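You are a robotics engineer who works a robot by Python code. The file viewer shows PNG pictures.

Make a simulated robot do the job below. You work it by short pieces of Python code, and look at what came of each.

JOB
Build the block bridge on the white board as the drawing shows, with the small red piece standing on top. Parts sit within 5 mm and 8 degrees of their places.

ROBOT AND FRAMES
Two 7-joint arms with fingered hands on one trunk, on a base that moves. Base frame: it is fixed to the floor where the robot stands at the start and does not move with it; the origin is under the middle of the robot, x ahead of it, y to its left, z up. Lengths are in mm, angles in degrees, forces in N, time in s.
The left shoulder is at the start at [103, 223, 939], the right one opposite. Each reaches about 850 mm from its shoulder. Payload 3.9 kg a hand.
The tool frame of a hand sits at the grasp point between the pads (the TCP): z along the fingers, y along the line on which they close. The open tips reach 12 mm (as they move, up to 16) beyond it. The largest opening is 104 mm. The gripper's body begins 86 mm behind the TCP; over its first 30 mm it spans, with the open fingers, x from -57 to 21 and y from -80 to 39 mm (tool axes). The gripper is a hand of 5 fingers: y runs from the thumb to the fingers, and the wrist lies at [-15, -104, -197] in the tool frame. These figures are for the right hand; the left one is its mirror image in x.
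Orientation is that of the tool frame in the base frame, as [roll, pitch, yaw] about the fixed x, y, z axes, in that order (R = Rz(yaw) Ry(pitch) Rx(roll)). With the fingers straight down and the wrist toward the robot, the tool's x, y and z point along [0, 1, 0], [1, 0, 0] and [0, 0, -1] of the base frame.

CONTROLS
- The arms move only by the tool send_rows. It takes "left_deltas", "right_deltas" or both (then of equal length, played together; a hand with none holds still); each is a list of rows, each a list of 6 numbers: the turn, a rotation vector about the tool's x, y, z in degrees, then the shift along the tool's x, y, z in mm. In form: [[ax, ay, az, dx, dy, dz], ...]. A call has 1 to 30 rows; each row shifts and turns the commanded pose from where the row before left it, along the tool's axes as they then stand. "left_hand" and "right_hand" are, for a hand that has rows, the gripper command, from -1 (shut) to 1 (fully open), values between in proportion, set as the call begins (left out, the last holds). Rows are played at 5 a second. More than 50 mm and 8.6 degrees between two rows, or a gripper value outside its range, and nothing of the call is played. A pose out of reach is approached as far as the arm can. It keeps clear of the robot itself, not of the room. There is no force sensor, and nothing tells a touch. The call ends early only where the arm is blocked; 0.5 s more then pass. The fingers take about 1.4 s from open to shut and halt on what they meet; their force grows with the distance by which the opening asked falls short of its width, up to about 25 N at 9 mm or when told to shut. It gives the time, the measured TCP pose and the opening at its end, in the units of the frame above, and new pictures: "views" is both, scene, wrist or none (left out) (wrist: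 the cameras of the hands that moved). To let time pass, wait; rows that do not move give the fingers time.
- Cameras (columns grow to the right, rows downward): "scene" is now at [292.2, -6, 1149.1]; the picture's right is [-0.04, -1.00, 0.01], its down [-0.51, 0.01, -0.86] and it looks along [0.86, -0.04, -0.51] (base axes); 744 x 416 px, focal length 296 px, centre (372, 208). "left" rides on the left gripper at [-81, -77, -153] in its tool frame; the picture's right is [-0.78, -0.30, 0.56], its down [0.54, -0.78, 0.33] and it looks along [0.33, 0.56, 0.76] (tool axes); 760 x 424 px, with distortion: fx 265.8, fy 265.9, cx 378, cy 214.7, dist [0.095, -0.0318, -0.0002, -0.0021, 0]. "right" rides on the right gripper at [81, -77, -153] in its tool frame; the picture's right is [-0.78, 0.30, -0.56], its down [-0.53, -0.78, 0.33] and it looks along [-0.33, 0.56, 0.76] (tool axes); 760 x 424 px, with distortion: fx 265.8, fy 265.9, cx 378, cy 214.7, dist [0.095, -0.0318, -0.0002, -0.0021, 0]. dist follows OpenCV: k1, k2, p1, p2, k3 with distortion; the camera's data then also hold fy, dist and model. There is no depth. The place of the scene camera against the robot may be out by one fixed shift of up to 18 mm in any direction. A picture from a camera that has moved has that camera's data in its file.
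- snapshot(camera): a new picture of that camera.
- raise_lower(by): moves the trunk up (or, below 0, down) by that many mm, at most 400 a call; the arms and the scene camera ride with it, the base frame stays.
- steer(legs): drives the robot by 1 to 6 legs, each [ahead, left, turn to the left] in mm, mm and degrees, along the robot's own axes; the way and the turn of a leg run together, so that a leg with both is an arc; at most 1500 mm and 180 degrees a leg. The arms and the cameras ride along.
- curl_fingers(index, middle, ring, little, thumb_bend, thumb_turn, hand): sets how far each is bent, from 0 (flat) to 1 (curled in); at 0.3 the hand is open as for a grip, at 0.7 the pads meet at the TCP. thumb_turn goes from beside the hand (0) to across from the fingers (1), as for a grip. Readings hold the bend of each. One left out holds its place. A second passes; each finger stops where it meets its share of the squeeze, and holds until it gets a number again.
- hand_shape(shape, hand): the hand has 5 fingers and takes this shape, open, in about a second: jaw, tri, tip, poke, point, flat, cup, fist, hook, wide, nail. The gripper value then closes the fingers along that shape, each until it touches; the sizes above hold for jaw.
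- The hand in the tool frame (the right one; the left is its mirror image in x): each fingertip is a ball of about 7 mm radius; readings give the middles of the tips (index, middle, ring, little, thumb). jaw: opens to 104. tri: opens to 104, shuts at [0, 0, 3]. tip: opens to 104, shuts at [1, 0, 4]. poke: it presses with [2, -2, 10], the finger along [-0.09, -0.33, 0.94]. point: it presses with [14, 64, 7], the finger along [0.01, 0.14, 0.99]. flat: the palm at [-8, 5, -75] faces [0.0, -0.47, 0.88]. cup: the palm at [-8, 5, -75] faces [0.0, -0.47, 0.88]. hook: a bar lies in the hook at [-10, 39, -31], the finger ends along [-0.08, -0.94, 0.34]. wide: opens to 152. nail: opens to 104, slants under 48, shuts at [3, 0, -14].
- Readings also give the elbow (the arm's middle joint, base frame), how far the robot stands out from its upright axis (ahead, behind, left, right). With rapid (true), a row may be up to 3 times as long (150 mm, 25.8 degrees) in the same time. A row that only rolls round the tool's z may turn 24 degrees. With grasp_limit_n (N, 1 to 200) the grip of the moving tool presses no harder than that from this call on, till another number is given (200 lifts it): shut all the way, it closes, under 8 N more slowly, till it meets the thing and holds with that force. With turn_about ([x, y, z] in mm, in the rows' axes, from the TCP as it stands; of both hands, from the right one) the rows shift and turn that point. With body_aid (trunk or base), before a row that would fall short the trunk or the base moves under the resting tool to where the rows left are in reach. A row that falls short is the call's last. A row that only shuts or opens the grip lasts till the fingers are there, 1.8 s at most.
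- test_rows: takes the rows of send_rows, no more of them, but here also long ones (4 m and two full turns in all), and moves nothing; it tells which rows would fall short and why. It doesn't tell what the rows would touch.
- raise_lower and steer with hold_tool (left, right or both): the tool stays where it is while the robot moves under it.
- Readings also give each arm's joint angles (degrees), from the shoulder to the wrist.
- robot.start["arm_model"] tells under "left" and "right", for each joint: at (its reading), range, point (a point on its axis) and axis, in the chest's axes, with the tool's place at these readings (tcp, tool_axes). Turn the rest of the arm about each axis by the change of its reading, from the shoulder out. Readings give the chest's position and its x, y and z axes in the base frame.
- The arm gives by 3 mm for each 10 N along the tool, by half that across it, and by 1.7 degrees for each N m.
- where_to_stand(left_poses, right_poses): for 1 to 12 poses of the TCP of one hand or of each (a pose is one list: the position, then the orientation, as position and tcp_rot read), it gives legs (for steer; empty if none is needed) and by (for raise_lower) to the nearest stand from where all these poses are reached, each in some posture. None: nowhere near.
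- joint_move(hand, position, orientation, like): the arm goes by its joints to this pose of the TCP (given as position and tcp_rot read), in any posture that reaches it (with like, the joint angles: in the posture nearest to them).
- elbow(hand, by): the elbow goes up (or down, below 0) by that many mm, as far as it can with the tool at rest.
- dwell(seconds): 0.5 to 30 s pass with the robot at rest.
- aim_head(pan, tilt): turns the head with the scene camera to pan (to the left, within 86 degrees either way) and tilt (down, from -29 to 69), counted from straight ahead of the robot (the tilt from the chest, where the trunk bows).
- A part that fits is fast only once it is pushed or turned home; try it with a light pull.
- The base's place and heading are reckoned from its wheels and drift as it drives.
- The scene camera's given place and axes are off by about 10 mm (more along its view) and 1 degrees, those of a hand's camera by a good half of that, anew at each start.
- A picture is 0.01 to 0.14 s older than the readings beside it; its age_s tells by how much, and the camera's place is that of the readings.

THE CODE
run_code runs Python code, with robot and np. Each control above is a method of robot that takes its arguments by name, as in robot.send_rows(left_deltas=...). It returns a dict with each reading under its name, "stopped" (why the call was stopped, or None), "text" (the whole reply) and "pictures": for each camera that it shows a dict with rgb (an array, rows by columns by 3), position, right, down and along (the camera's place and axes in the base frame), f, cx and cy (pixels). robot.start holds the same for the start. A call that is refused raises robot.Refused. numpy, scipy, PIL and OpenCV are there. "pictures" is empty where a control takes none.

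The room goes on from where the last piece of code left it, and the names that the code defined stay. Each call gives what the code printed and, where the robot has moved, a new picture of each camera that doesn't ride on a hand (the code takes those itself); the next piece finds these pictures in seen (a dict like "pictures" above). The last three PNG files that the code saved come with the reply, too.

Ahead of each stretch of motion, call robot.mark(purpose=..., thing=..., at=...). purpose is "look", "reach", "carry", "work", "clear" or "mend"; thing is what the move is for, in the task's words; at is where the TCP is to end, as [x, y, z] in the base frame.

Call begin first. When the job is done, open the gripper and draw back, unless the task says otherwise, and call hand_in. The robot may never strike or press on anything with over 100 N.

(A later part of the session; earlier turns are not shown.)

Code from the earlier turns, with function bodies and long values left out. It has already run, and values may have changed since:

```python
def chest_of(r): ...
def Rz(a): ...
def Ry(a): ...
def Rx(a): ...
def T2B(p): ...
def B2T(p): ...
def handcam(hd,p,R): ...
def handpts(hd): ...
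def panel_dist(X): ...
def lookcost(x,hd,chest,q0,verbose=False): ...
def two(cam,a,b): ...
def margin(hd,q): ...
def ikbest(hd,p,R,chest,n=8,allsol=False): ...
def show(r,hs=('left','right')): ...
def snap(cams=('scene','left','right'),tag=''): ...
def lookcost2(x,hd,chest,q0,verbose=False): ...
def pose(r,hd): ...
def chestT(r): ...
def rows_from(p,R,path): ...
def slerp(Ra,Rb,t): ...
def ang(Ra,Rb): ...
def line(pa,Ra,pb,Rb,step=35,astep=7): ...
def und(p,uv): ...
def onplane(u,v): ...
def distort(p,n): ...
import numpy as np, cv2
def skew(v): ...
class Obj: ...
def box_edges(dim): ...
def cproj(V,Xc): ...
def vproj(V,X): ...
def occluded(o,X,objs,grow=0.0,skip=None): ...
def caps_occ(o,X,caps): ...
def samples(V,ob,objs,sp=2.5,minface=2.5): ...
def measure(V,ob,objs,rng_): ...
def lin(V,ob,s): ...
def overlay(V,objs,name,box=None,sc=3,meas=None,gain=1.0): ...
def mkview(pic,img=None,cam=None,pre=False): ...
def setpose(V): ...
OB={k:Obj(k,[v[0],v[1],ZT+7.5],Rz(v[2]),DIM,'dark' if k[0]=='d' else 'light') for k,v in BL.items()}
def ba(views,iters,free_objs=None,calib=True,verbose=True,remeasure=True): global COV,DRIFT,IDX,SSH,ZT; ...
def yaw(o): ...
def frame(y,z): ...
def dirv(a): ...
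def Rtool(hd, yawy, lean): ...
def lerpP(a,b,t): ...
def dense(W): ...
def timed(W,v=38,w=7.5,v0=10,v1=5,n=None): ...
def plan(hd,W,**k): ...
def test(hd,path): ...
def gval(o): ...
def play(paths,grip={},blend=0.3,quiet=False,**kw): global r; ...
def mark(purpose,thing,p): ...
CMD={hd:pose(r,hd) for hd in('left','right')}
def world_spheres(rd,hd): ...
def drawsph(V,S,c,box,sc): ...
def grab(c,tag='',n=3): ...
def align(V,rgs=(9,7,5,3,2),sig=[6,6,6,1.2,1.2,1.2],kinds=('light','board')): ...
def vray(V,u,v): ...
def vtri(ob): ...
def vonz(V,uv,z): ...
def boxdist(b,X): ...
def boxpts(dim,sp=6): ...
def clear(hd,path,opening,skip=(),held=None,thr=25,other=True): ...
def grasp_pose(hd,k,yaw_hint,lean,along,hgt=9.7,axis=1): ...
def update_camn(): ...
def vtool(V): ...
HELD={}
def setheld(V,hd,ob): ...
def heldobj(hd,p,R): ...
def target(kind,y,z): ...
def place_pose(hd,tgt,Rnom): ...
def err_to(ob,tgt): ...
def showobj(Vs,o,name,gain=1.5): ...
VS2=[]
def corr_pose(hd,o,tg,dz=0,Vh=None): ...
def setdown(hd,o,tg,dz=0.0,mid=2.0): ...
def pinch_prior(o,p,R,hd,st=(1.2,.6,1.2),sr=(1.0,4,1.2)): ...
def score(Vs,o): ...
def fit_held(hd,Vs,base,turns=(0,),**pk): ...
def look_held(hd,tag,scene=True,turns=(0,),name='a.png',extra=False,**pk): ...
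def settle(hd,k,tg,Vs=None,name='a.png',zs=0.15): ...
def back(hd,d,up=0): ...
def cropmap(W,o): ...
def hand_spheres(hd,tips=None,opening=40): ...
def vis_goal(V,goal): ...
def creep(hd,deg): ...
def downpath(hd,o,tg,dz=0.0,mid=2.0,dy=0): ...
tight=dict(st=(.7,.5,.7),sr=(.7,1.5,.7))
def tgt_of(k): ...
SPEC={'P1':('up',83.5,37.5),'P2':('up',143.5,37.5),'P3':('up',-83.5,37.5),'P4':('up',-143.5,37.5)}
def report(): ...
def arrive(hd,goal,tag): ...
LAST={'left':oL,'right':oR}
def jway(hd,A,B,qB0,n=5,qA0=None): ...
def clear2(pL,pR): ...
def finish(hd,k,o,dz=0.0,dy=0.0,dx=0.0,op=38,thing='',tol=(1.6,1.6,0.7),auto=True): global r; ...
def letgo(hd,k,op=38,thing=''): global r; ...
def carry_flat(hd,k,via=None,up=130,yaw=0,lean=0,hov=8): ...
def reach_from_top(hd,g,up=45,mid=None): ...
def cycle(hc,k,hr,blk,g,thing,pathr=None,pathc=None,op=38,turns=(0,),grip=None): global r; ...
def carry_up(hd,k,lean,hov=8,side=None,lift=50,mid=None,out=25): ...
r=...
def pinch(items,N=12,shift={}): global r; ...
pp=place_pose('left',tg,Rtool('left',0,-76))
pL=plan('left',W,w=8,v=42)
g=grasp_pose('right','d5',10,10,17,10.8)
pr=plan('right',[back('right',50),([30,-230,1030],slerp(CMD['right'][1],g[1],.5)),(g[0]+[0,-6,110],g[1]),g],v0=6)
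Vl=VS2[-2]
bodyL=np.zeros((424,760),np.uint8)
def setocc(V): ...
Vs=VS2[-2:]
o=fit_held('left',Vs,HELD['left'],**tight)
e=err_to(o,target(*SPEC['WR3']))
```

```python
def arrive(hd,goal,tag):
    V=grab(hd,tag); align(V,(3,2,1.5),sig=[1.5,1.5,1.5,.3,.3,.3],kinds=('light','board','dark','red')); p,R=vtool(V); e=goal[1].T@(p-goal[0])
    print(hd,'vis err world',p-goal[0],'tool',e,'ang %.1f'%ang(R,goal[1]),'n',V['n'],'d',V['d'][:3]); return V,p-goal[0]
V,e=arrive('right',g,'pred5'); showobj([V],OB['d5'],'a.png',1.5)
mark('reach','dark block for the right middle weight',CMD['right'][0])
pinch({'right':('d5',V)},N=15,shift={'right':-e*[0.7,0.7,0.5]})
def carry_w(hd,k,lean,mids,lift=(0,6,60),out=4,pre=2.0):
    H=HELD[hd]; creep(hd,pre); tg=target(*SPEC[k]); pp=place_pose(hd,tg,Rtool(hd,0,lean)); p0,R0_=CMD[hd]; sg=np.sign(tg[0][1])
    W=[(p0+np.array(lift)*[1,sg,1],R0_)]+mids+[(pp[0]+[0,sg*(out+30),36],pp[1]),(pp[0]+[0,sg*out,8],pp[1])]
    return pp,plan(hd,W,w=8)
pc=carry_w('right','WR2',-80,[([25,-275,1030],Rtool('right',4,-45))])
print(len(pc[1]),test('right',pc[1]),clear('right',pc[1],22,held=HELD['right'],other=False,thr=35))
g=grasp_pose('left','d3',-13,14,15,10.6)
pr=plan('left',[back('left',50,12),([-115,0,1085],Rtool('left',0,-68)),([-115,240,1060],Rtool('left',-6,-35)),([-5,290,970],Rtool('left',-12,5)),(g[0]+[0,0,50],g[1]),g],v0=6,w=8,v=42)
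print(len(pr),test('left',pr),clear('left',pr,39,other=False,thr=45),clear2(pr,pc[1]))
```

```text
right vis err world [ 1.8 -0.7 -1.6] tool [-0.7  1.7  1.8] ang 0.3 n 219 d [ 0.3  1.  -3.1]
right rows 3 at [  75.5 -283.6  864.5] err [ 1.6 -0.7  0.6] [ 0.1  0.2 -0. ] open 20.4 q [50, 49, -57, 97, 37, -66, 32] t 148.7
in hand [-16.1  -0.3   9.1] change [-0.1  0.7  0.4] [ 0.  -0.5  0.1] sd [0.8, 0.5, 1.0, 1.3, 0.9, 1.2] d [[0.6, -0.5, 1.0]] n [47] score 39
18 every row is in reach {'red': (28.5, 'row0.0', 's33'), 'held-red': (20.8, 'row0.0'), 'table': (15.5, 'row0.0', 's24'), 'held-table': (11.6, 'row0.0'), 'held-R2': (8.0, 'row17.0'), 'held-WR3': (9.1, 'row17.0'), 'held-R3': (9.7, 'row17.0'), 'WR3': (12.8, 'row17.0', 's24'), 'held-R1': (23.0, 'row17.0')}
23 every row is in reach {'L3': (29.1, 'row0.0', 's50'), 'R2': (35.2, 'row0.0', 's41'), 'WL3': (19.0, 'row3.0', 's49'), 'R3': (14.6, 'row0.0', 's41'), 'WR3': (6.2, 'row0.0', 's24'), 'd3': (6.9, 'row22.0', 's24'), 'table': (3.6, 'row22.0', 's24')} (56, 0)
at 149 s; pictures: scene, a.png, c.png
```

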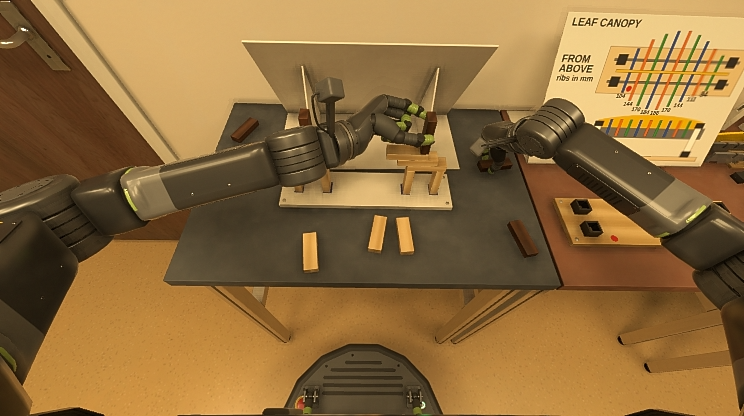

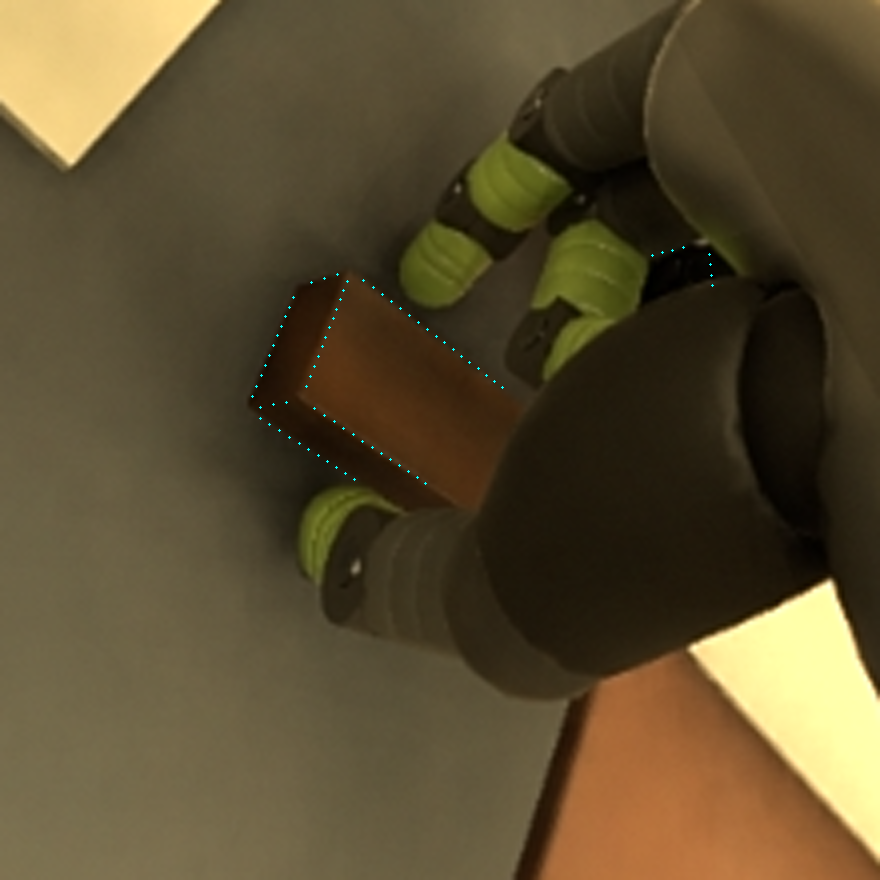

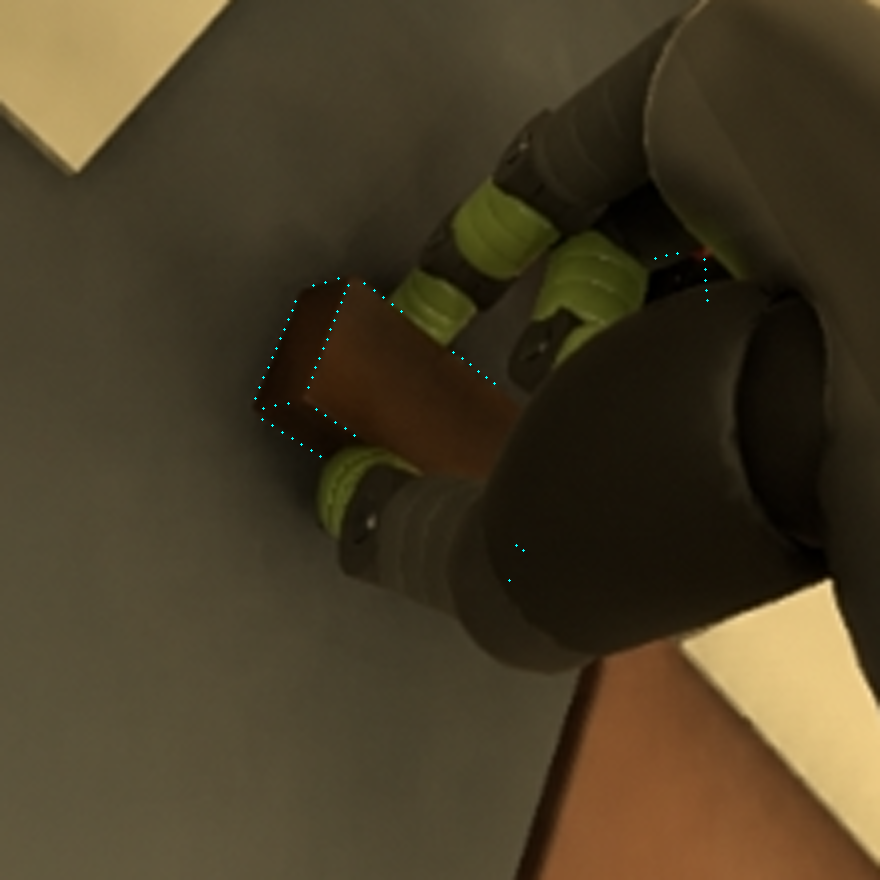

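```python
for bk,up,w2 in[(42,35,[-90,-45,1110]),(40,50,[-80,-50,1125])]:
    pr=plan('left',[back('left',bk,up),(w2,Rtool('left',0,-70)),([-120,100,1100],Rtool('left',-2,-58)),([-100,260,1040],Rtool('left',-7,-28)),(g[0]+[-8,3,70],g[1]),g],v0=6,w=8,v=42)
    c=clear('left',pr,39,other=False,thr=45); print(len(pr),c)
    if c['WR3'][0]>5.5 and c.get('WL3',(45,))[0]>27: break
ok=cycle('right','WR2','left','d3',g,'right middle dark weight',pathr=pr,pathc=pc,op=39,turns=(0,-2,2))
```

```text
24 {'L3': (31.8, 'row0.0', 's50'), 'R2': (36.3, 'row0.0', 's41'), 'WL3': (31.6, 'row1.7', 's52'), 'R3': (16.8, 'row0.0', 's41'), 'WR3': (6.0, 'row0.0', 's24'), 'd3': (6.9, 'row23.0', 's24'), 'table': (3.6, 'row23.0', 's24')}
right 18 every row is in reach {'held-red': (20.8, 'row0.0'), 'table': (15.5, 'row0.0', 's24'), 'held-table': (11.6, 'row0.0'), 'held-R2': (8.0, 'row17.0'), 'held-WR3': (9.1, 'row17.0'), 'held-R3': (9.7, 'row17.0'), 'WR3': (12.8, 'row17.0', 's24'), 'held-R1': (23.0, 'row17.0')}
left 24 every row is in reach {'R3': (16.8, 'row0.0', 's41'), 'WR3': (6.0, 'row0.0', 's24'), 'd3': (6.9, 'row23.0', 's24'), 'table': (3.6, 'row23.0', 's24')}
hands (54, 0)
right rows 18 at [  -3.2 -135.8 1028.6] err [-1.  -0.2 -0.6] [-0.2 -0.3  0.1] open 19.6 q [24, 55, -30, 112, 104, -25, 38] t 154.4
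left rows 24 at [ 11.8 281.8 864.2] err [ 0.5 -0.2  1.2] [-0.  -0.1 -0.4] open 38.6 q [80, 61, -101, 112, 36, -56, 54] t 154.4
left vis err world [2.  0.9 0.3] tool [1.4 1.7 0. ] ang 0.6 n 307 d [-0.5  0.3 -0.3]
in hand [-15.8  -1.4   8.1] change [ 0.1 -1.1 -1.6] [-0.4 -1.8  0.8] sd [0.2, 0.2, 0.2, 0.4, 0.4, 0.7] d [[0.9, 0.9, 0.9], [0.2, 0.3, -0.1]] n [50, 65] score 89
err [ 0.3 -5.1  8.3] [-2.2  0.4 -0.5]
at 154 s; pictures: scene, c.png
```

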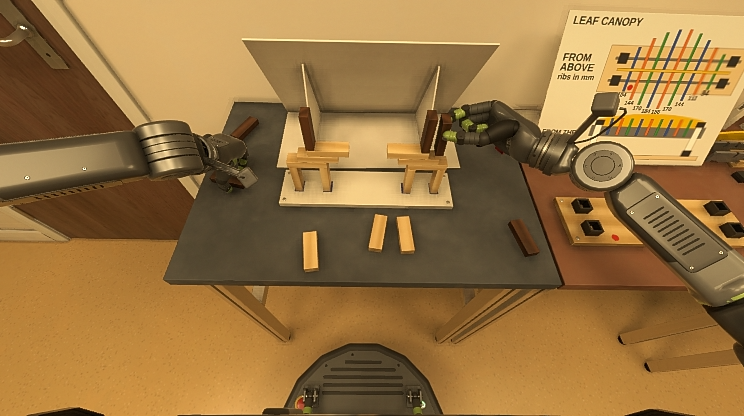

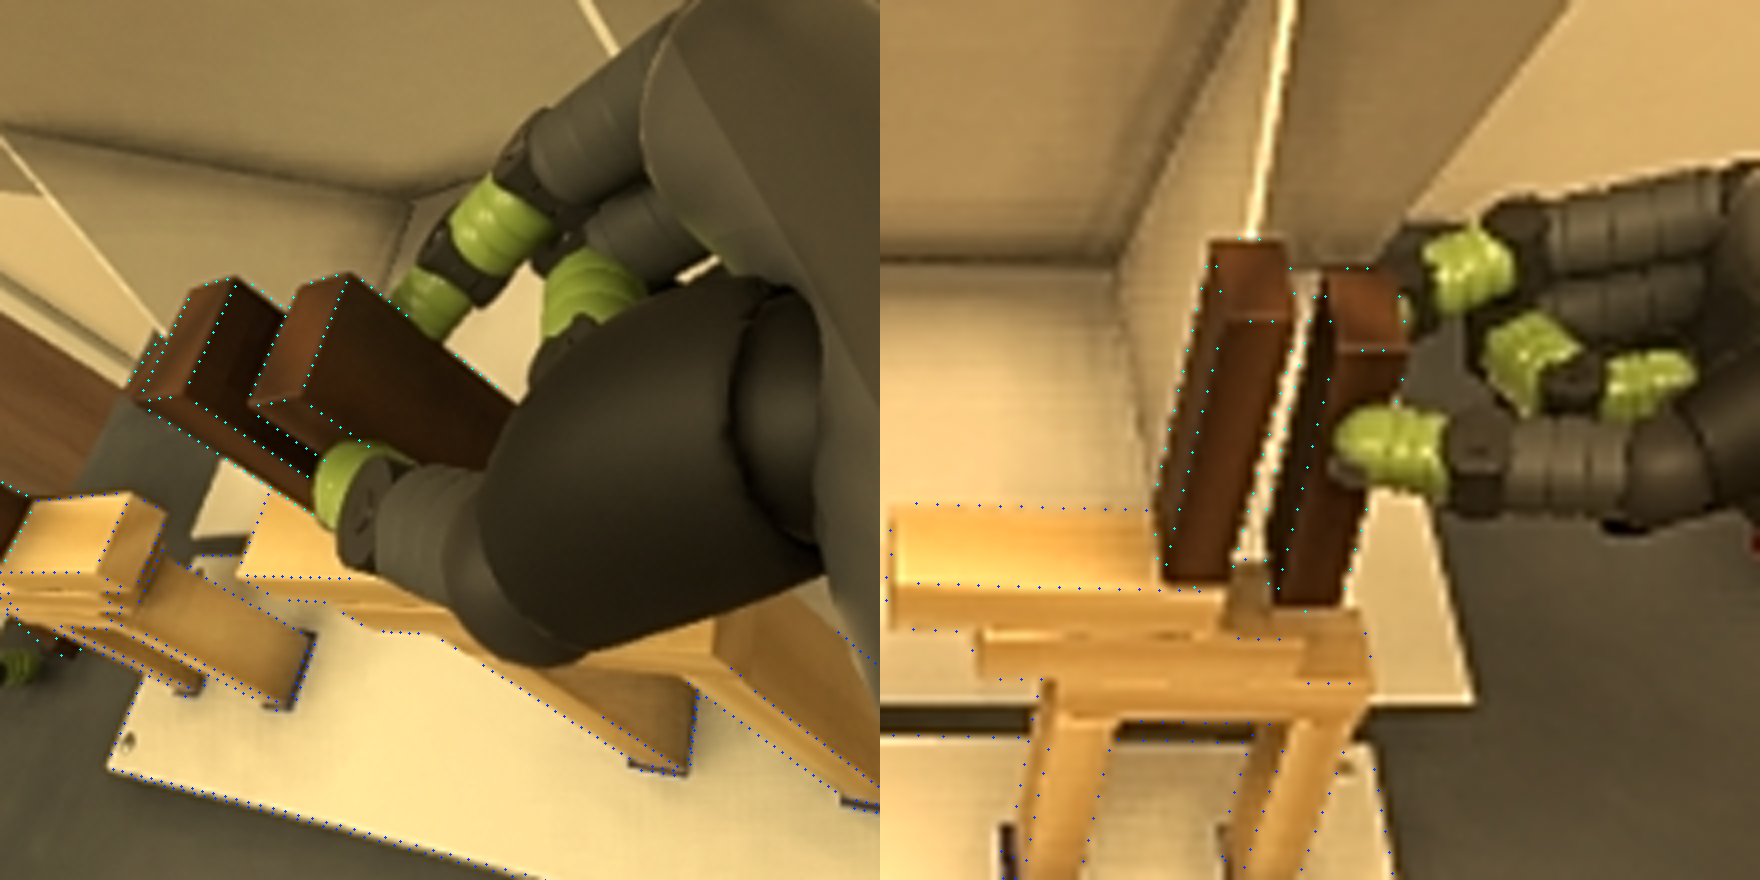

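```python
def downpath(hd,o,tg,dz=0.0,mid=2.0,dy=0):
    tg=(tg[0]+OB['board'].R@[0,dy,0],tg[1])
    a=corr_pose(hd,o,tg,dz); b=corr_pose(hd,o,tg,dz+mid)
    hgt=o.p[2]-tg[0][2]-dz; n=max(1,int(np.ceil(max(np.linalg.norm(b[0]-CMD[hd][0])/3,ang(b[1],CMD[hd][1])/2))))
    return [lerpP(CMD[hd],b,np.sin(np.pi/2*(i+1)/n)) for i in range(n)]+[lerpP(b,a,.6),a] if hgt>mid+0.5 else [a]
finish('right','WR2',LAST['right'],dz=-0.2,dx=-0.3,dy=-0.3,op=39,thing='right middle dark weight',tol=(1.5,1.3,0.65))
```

```text
right rows 5 at [  -2.7 -130.7 1020.5] err [0.5 0.8 0.2] [ 0.2  0.2 -0. ] open 19.6 q [21, 52, -28, 110, 107, -25, 32] t 155.7
in hand [-15.5  -1.4   8.1] change [ 0.3 -0.1  0. ] [ 0.1  0.2 -0.1] sd [0.2, 0.2, 0.2, 0.4, 0.4, 0.6] d [[0.4, 1.2, -0.1], [0.2, 0.4, -0.1]] n [53, 48] score 81
down err [-0.7  0.   0.2] [0.5 0.3 0.1]
right rows 1 at [  -3.2 -131.7 1020.2] err [-0.1 -0.2 -0.1] [ 0.1  0.3 -0. ] open 38.2 q [21, 52, -28, 110, 107, -26, 32] t 157.4
WR2 placed err [-1.  -0.2  0.1] [ 0.  -0.   0.5] sd [0.2, 0.2, 0.1, 0.2, 0.2, 1.1] score 87 of [68, 48]
at 157 s; pictures: scene, a.png, b.png
```

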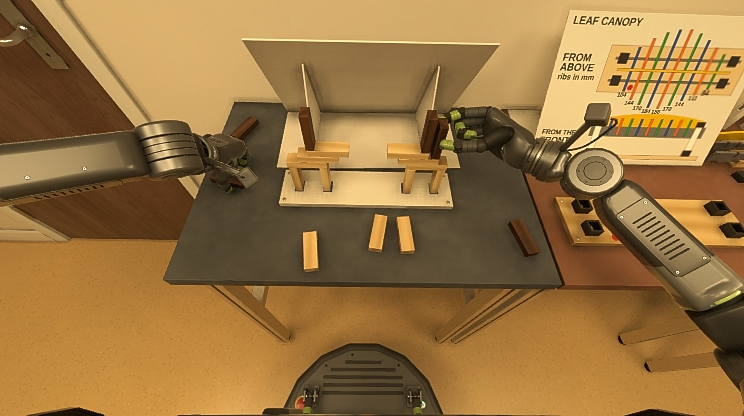

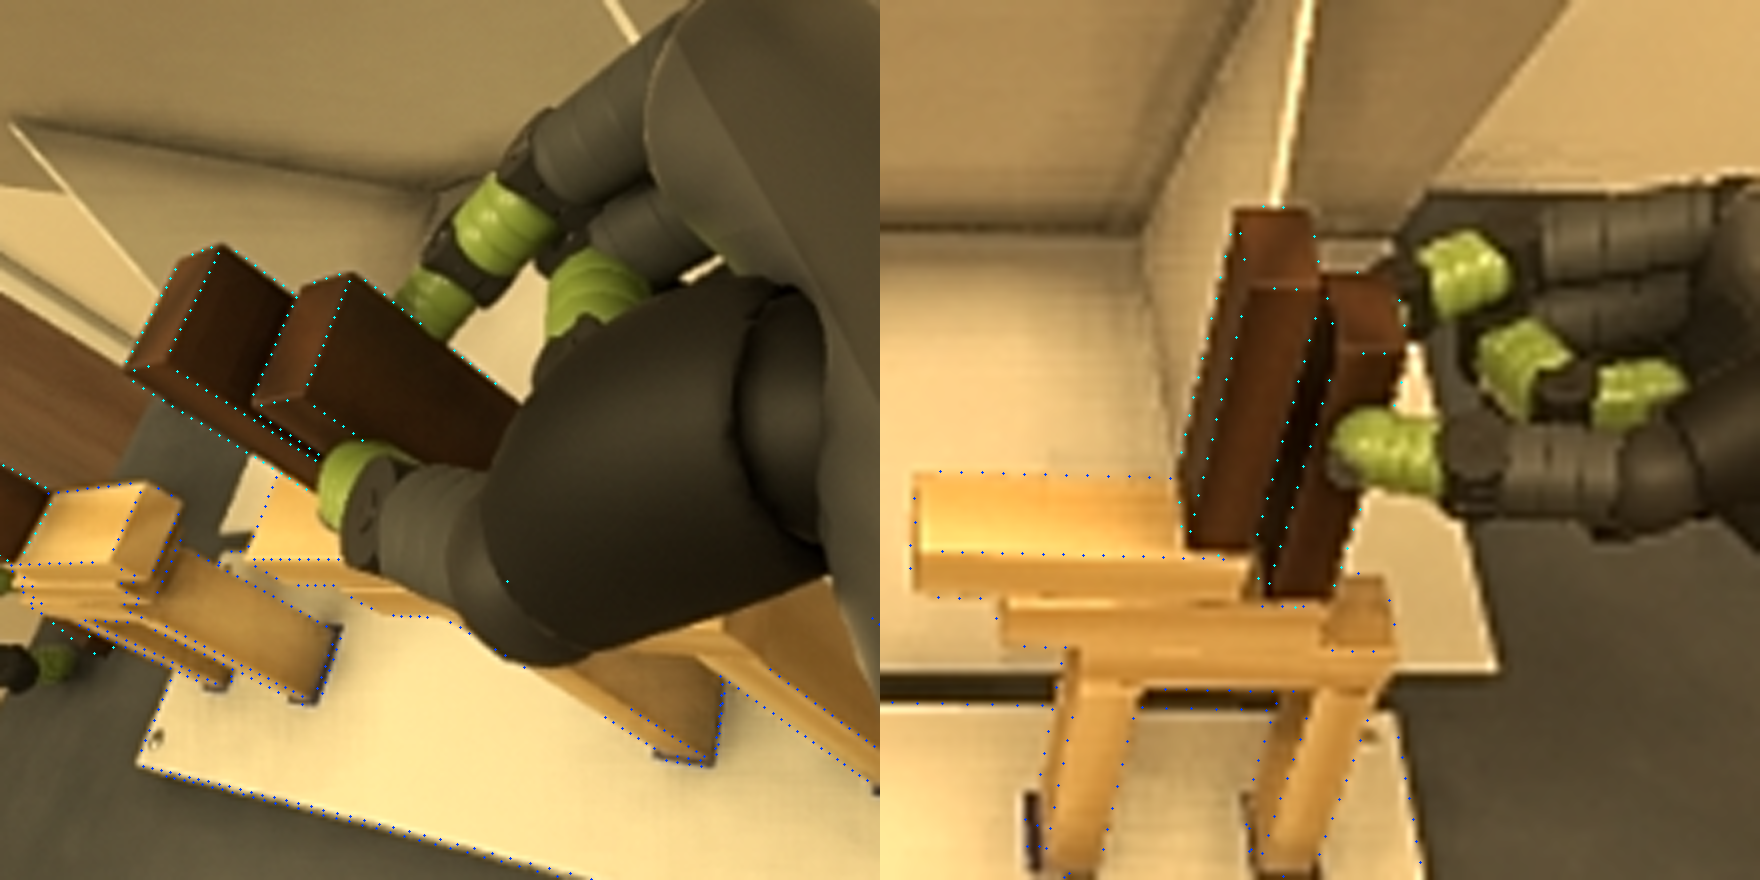

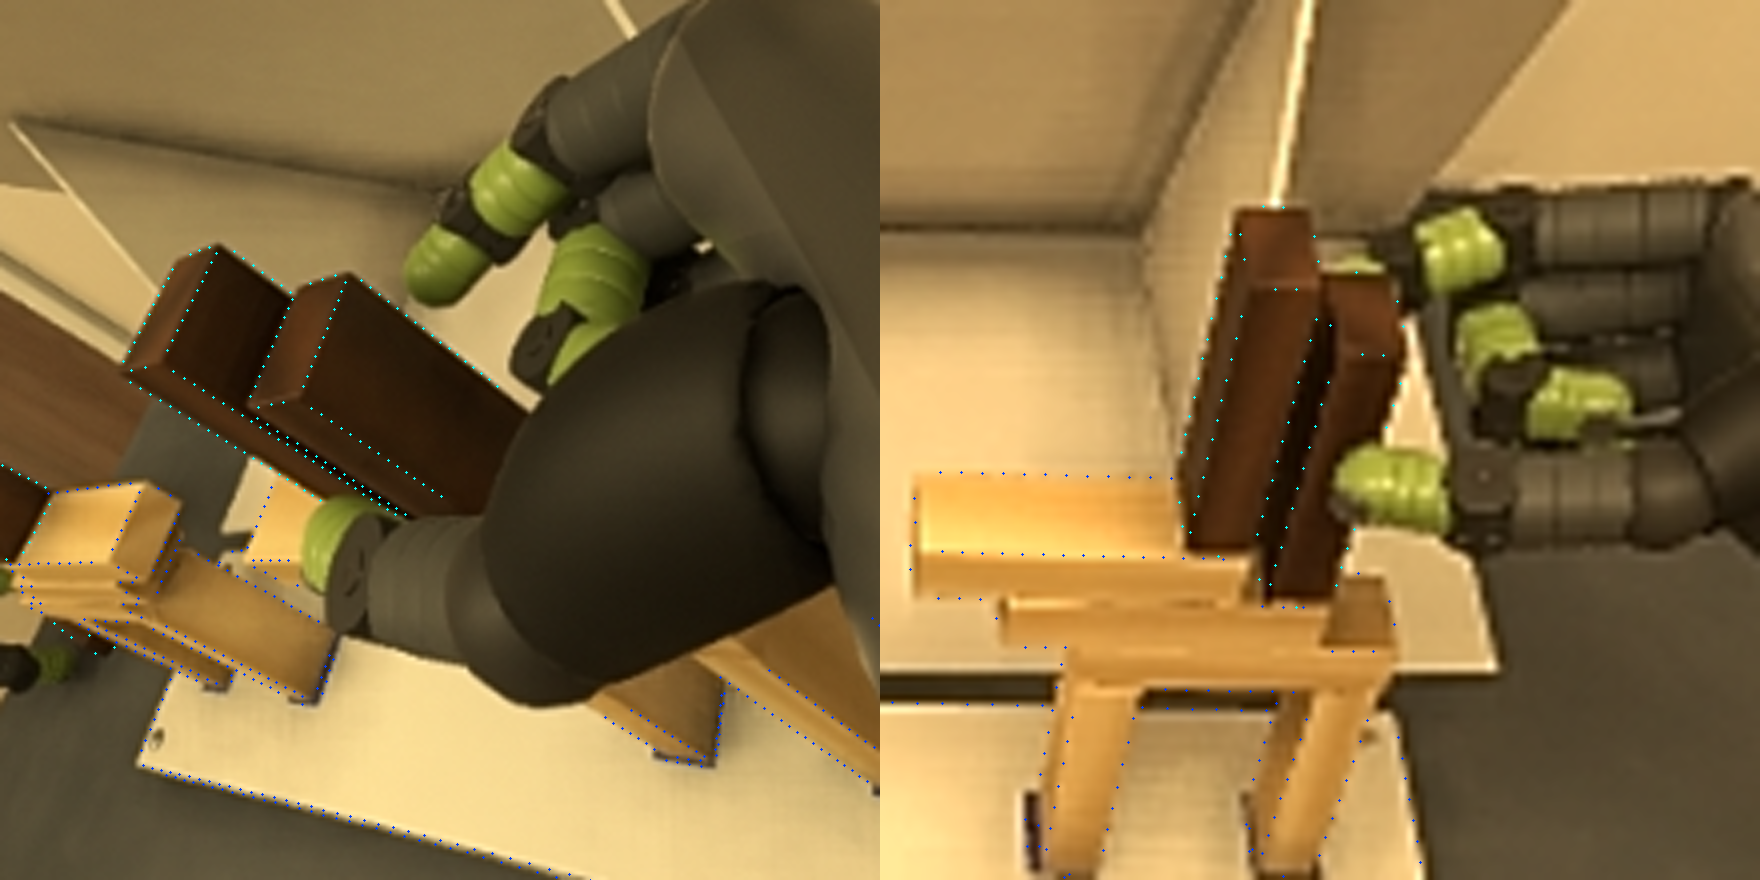

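```python
V,e=arrive('left',g,'pred3')
mark('reach','dark block for the left middle weight',CMD['left'][0])
pinch({'left':('d3',V)},N=15,shift={'left':-e*[0.7,0.7,0.5]})
pc=carry_w('left','WL2',-76,[([0,270,1030],Rtool('left',-5,-45))])
g=grasp_pose('right','d6',102,20,15,10.8)
pr=plan('right',[back('right',70,5),([-70,-280,1000],Rtool('right',50,-30)),(g[0]+[0,0,60],g[1]),g],v0=6,w=8)
ok=cycle('left','WL2','right','d6',g,'left middle dark weight',pathr=pr,pathc=pc,op=38,turns=(0,-2,2))
```

```text
left vis err world [2.1 1.  0.3] tool [1.5 1.8 0.1] ang 0.5 n 308 d [-0.4  0.2 -0.3]
left rows 3 at [ 11.4 280.5 863.3] err [ 1.4 -0.8  0.1] [ 0.1 -0.3 -0.2] open 17.2 q [80, 61, -101, 112, 36, -56, 54] t 158.5
in hand [14.7 -2.3 10.3] change [ 1.4 -1.1  0.3] [-0.1  1.   0.1] sd [0.8, 0.5, 0.9, 1.1, 0.9, 1.0] d [[-0.6, 0.7, 0.1]] n [55] score 45
left 19 every row is in reach {'table': (14.1, 'row0.0', 's24'), 'held-table': (10.5, 'row0.0'), 'held-L2': (8.0, 'row18.0'), 'held-WL3': (9.5, 'row18.0'), 'held-L3': (9.8, 'row18.0'), 'WL3': (12.8, 'row18.0', 's24'), 'held-L1': (23.0, 'row18.0')}
right 25 every row is in reach {'WR3': (19.3, 'row0.0', 's11'), 'WR2': (7.0, 'row0.0', 's24'), 'd6': (6.4, 'row23.3', 's24'), 'table': (3.8, 'row24.0', 's24')}
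hands (290, 0)
left rows 19 at [  -1.1  132.1 1027.7] err [-0.2 -0.3 -0.7] [ 0.2 -0.1 -0.1] open 20.4 q [53, 67, -69, 111, 140, -10, 10] t 164.5
right rows 25 at [-131.5 -315.2  863.8] err [-0.3  0.6  0.7] [-0.   0.2 -0.2] open 38.2 q [-3, 71, -9, 113, 104, -63, -95] t 164.5
right vis err world [-1.3  0.4 -0.8] tool [1.4 0.7 0.4] ang 0.4 n 716 d [-1.3  1.  -0.7]
in hand [14.1 -2.4  9.3] change [-0.4 -0.2 -1.5] [-0.5  0.8  0.3] sd [0.2, 0.2, 0.2, 0.4, 0.4, 0.7] d [[-0.0, -0.6, -0.0], [0.3, 0.3, 0.1]] n [54, 60] score 86
err [1.4 4.9 7.8] [ 0.9 -0.5  0.4]
at 165 s; pictures: scene, c.png
```

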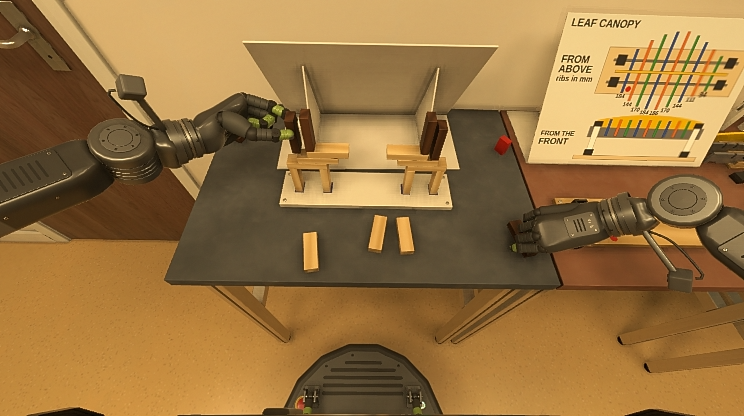

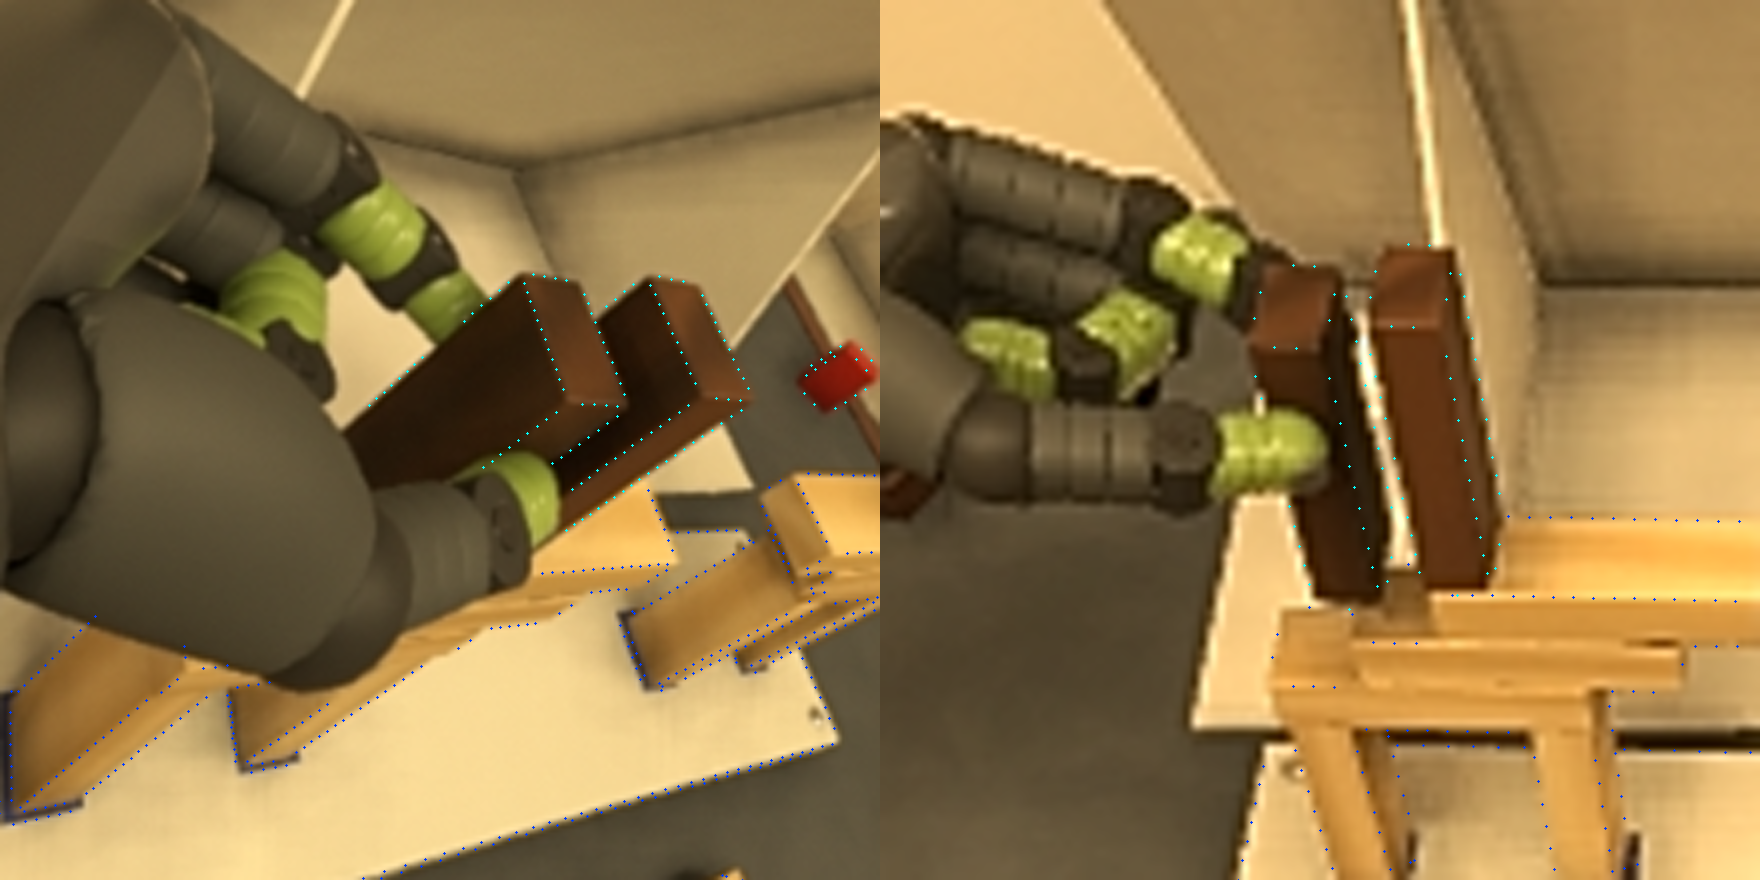

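```python
done=finish('left','WL2',LAST['left'],dz=-0.2,dx=-0.2,dy=-0.2,op=39,thing='left middle dark weight',tol=(1.5,1.3,0.65))
print(B2T(r['right_elbow']),B2T(r['left_elbow']))
if done:
    V,e=arrive('right',g,'pred6')
    mark('reach','dark block for the right outer weight',CMD['right'][0])
    pinch({'right':('d6',V)},N=15,shift={'right':-e*[0.5,0.5,0.5]})
    pc=carry_w('right','WR1',-70,[([-70,-285,1000],Rtool('right',45,-30))],lift=(0,0,55),pre=2.5)
    print(len(pc[1]),test('right',pc[1]),clear('right',pc[1],22,held=HELD['right'],other=False,thr=35))
    for ln in(25,35,45):
        g=grasp_pose('left','d1',-114,ln,15,10.8)
        pr=plan('left',[back('left',75,5),([70,310,1020],Rtool('left',-55,-25)),(g[0]+[-15,6,70],g[1]),g],v0=6,w=8)
        print(ln,len(pr),test('left',pr)[:200],clear('left',pr,39,other=False,thr=40))
```

```text
left rows 5 at [  -2.4  127.1 1020.7] err [-0.1 -0.4  0.6] [ 0.1 -0.2 -0.2] open 20.4 q [50, 66, -66, 110, 142, -11, 8] t 166.3
in hand [14.1 -2.4  9.4] change [0.  0.  0.1] [ 0.1 -0.   0. ] sd [0.2, 0.2, 0.2, 0.4, 0.4, 0.6] d [[-1.6, -0.9, 0.1], [0.3, 0.2, 0.1]] n [53, 43] score 69
down err [0.3 0.8 0.6] [-0.1 -0.  -0.3]
[-443.7 -535.2 1085.7] [-340.9  507.4 1102.2]
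at 166 s; pictures: scene, a.png
```

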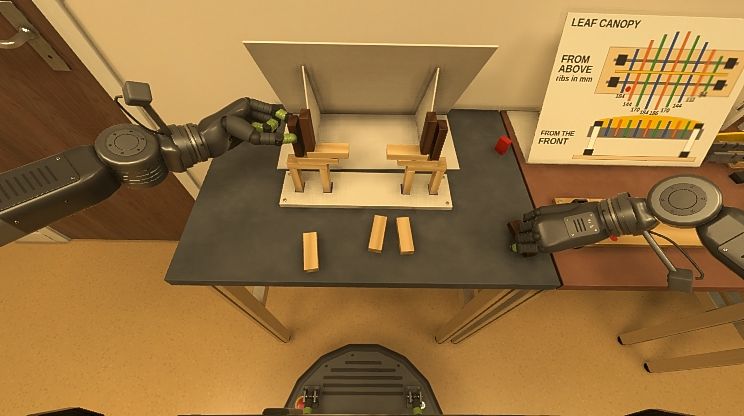

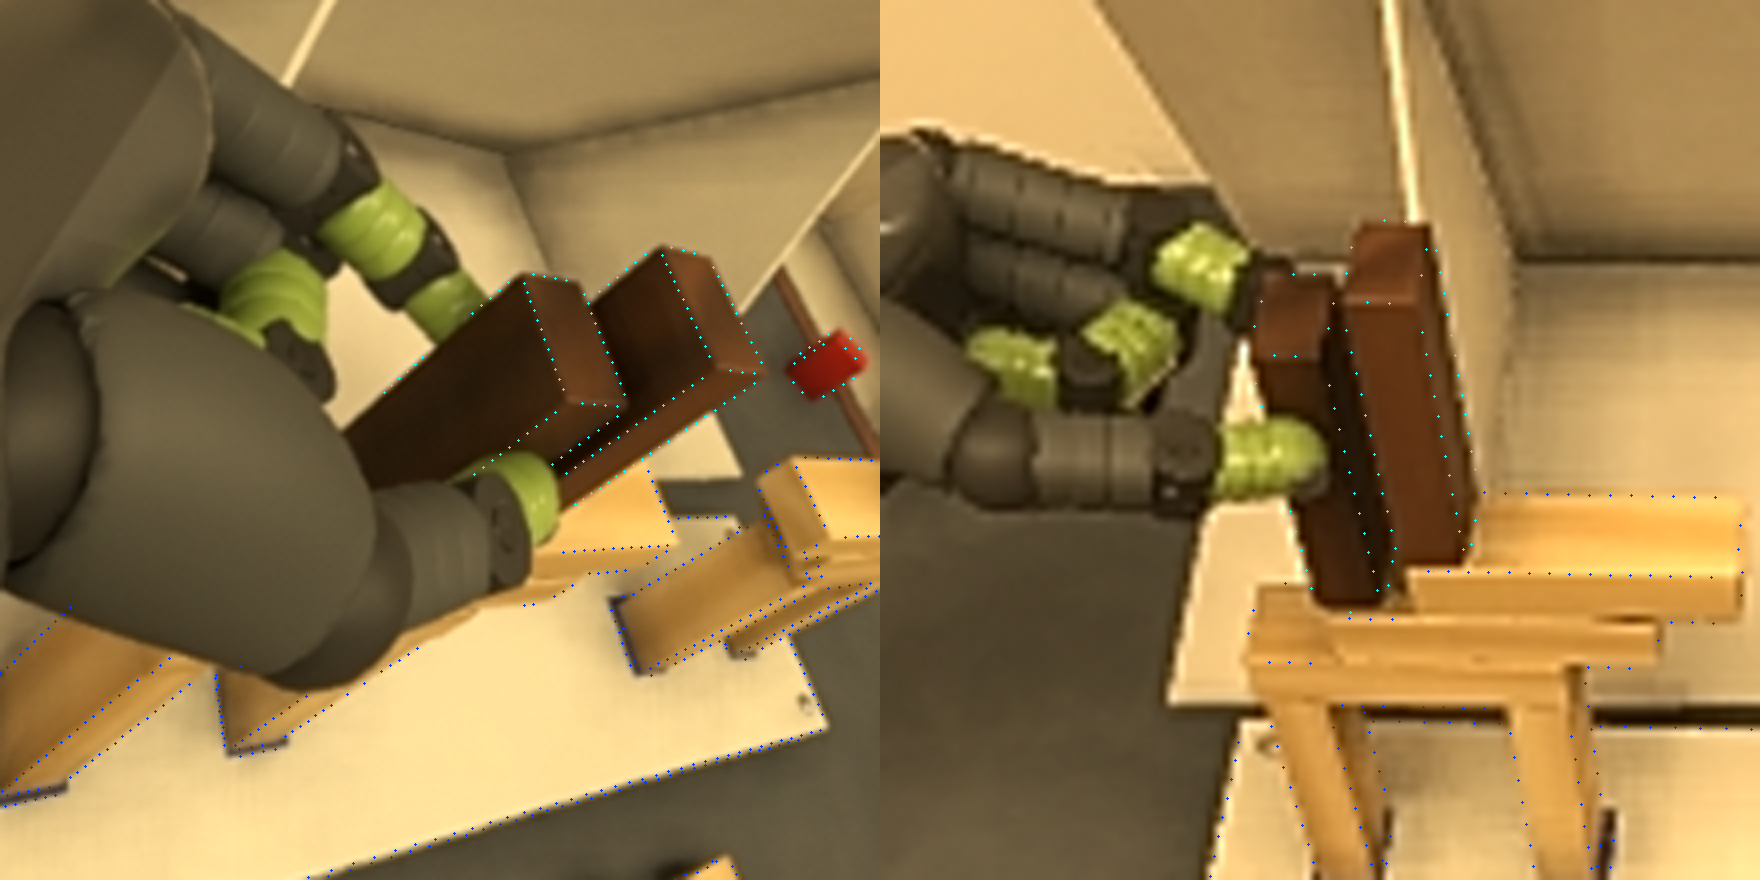

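```python
done=finish('left','WL2',LAST['left'],dz=-0.2,dx=-0.2,dy=-0.1,op=39,thing='left middle dark weight',tol=(1.5,1.3,0.65))
if done:
    V,e=arrive('right',g,'pred6')
    mark('reach','dark block for the right outer weight',CMD['right'][0])
    pinch({'right':('d6',V)},N=15,shift={'right':-e*[0.5,0.5,0.5]})
    pc=carry_w('right','WR1',-70,[([-70,-285,1000],Rtool('right',45,-30))],lift=(0,0,55),pre=2.5)
    print(len(pc[1]),test('right',pc[1]),clear('right',pc[1],22,held=HELD['right'],other=False,thr=35))
    for ln in(25,35,45):
        g=grasp_pose('left','d1',-114,ln,15,10.8)
        pr=plan('left',[back('left',75,5),([70,310,1020],Rtool('left',-55,-25)),(g[0]+[-15,6,70],g[1]),g],v0=6,w=8)
        print(ln,len(pr),test('left',pr)[:200],clear('left',pr,39,other=False,thr=40))
```

```text
left rows 1 at [  -2.4  126.6 1020.2] err [ 0.2 -0.1  0.9] [ 0.  -0.3 -0.1] open 19.8 q [50, 66, -67, 111, 141, -10, 8] t 167.0
in hand [13.7 -2.6  9.7] change [-0.4 -0.1  0.4] [ 0.2 -0.4 -0.7] sd [0.2, 0.2, 0.2, 0.4, 0.4, 0.6] d [[-0.1, -0.8, -0.5], [0.3, 0.2, 0.1]] n [54, 44] score 75
down err [ 0.1 -0.   0.4] [-0.5  0.7  0.2]
left rows 1 at [  -1.   126.9 1019.2] err [ 1.7  0.2 -0.1] [ 0.  -0.2 -0.1] open 38.2 q [50, 66, -67, 111, 141, -10, 8] t 168.8
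WL2 placed err [-0.7 -0.3  0. ] [-0.  -0.   0.1] sd [0.2, 0.2, 0.1, 0.2, 0.2, 1.1] score 87 of [64, 48]
right vis err world [-1.3  0.3 -0.8] tool [1.4 0.6 0.4] ang 0.4 n 755 d [-1.3  1.  -0.7]
right rows 3 at [-131.3 -315.6  863.6] err [-0.7  0.2 -0.1] [-0.   0.1 -0.2] open 18.7 q [-3, 71, -9, 112, 104, -64, -95] t 170.7
in hand [-14.   -0.6  11.7] change [-0.2  0.1  0.4] [ 0.1 -0.9 -1.5] sd [0.6, 0.8, 0.9, 1.0, 1.1, 1.0] d [[-0.7, 0.7, -0.9]] n [47] score 37
24 every row is in reach {'table': (15.0, 'row0.0', 's24'), 'held-table': (10.9, 'row0.0'), 'held-R1': (8.0, 'row23.0'), 'held-WR2': (8.7, 'row23.0'), 'held-R2': (8.3, 'row23.0'), 'WR2': (11.8, 'row23.0', 's24'), 'held-P4': (23.0, 'row23.0'), 'held-R3': (29.7, 'row23.0'), 'held-WR3': (29.1, 'row23.0'), 'WR3': (32.2, 'row23.0', 's24')}
25 27 left hand would fall short: row 24, 25, 26 (row 24: the arm is stretched; short by 14.0 mm and 1.0 degrees; the last pose is in reach with the trunk moved by -50.0 mm; with body_aid the robot looks fo {'WL3': (18.8, 'row0.0', 's24'), 'WL2': (6.5, 'row0.0', 's24'), 'd1': (6.9, 'row26.0', 's24'), 'table': (3.8, 'row26.0', 's24')}
35 27 every row is in reach {'WL3': (19.1, 'row0.0', 's24'), 'WL2': (6.5, 'row0.0', 's24'), 'd1': (6.9, 'row26.0', 's24'), 'table': (3.8, 'row26.0', 's24')}
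45 28 every row is in reach {'WL3': (19.0, 'row0.0', 's24'), 'WL2': (6.5, 'row0.0', 's24'), 'd1': (6.9, 'row27.0', 's24'), 'table': (3.8, 'row27.0', 's24')}
at 171 s; pictures: scene, a.png, b.png, c.png
```

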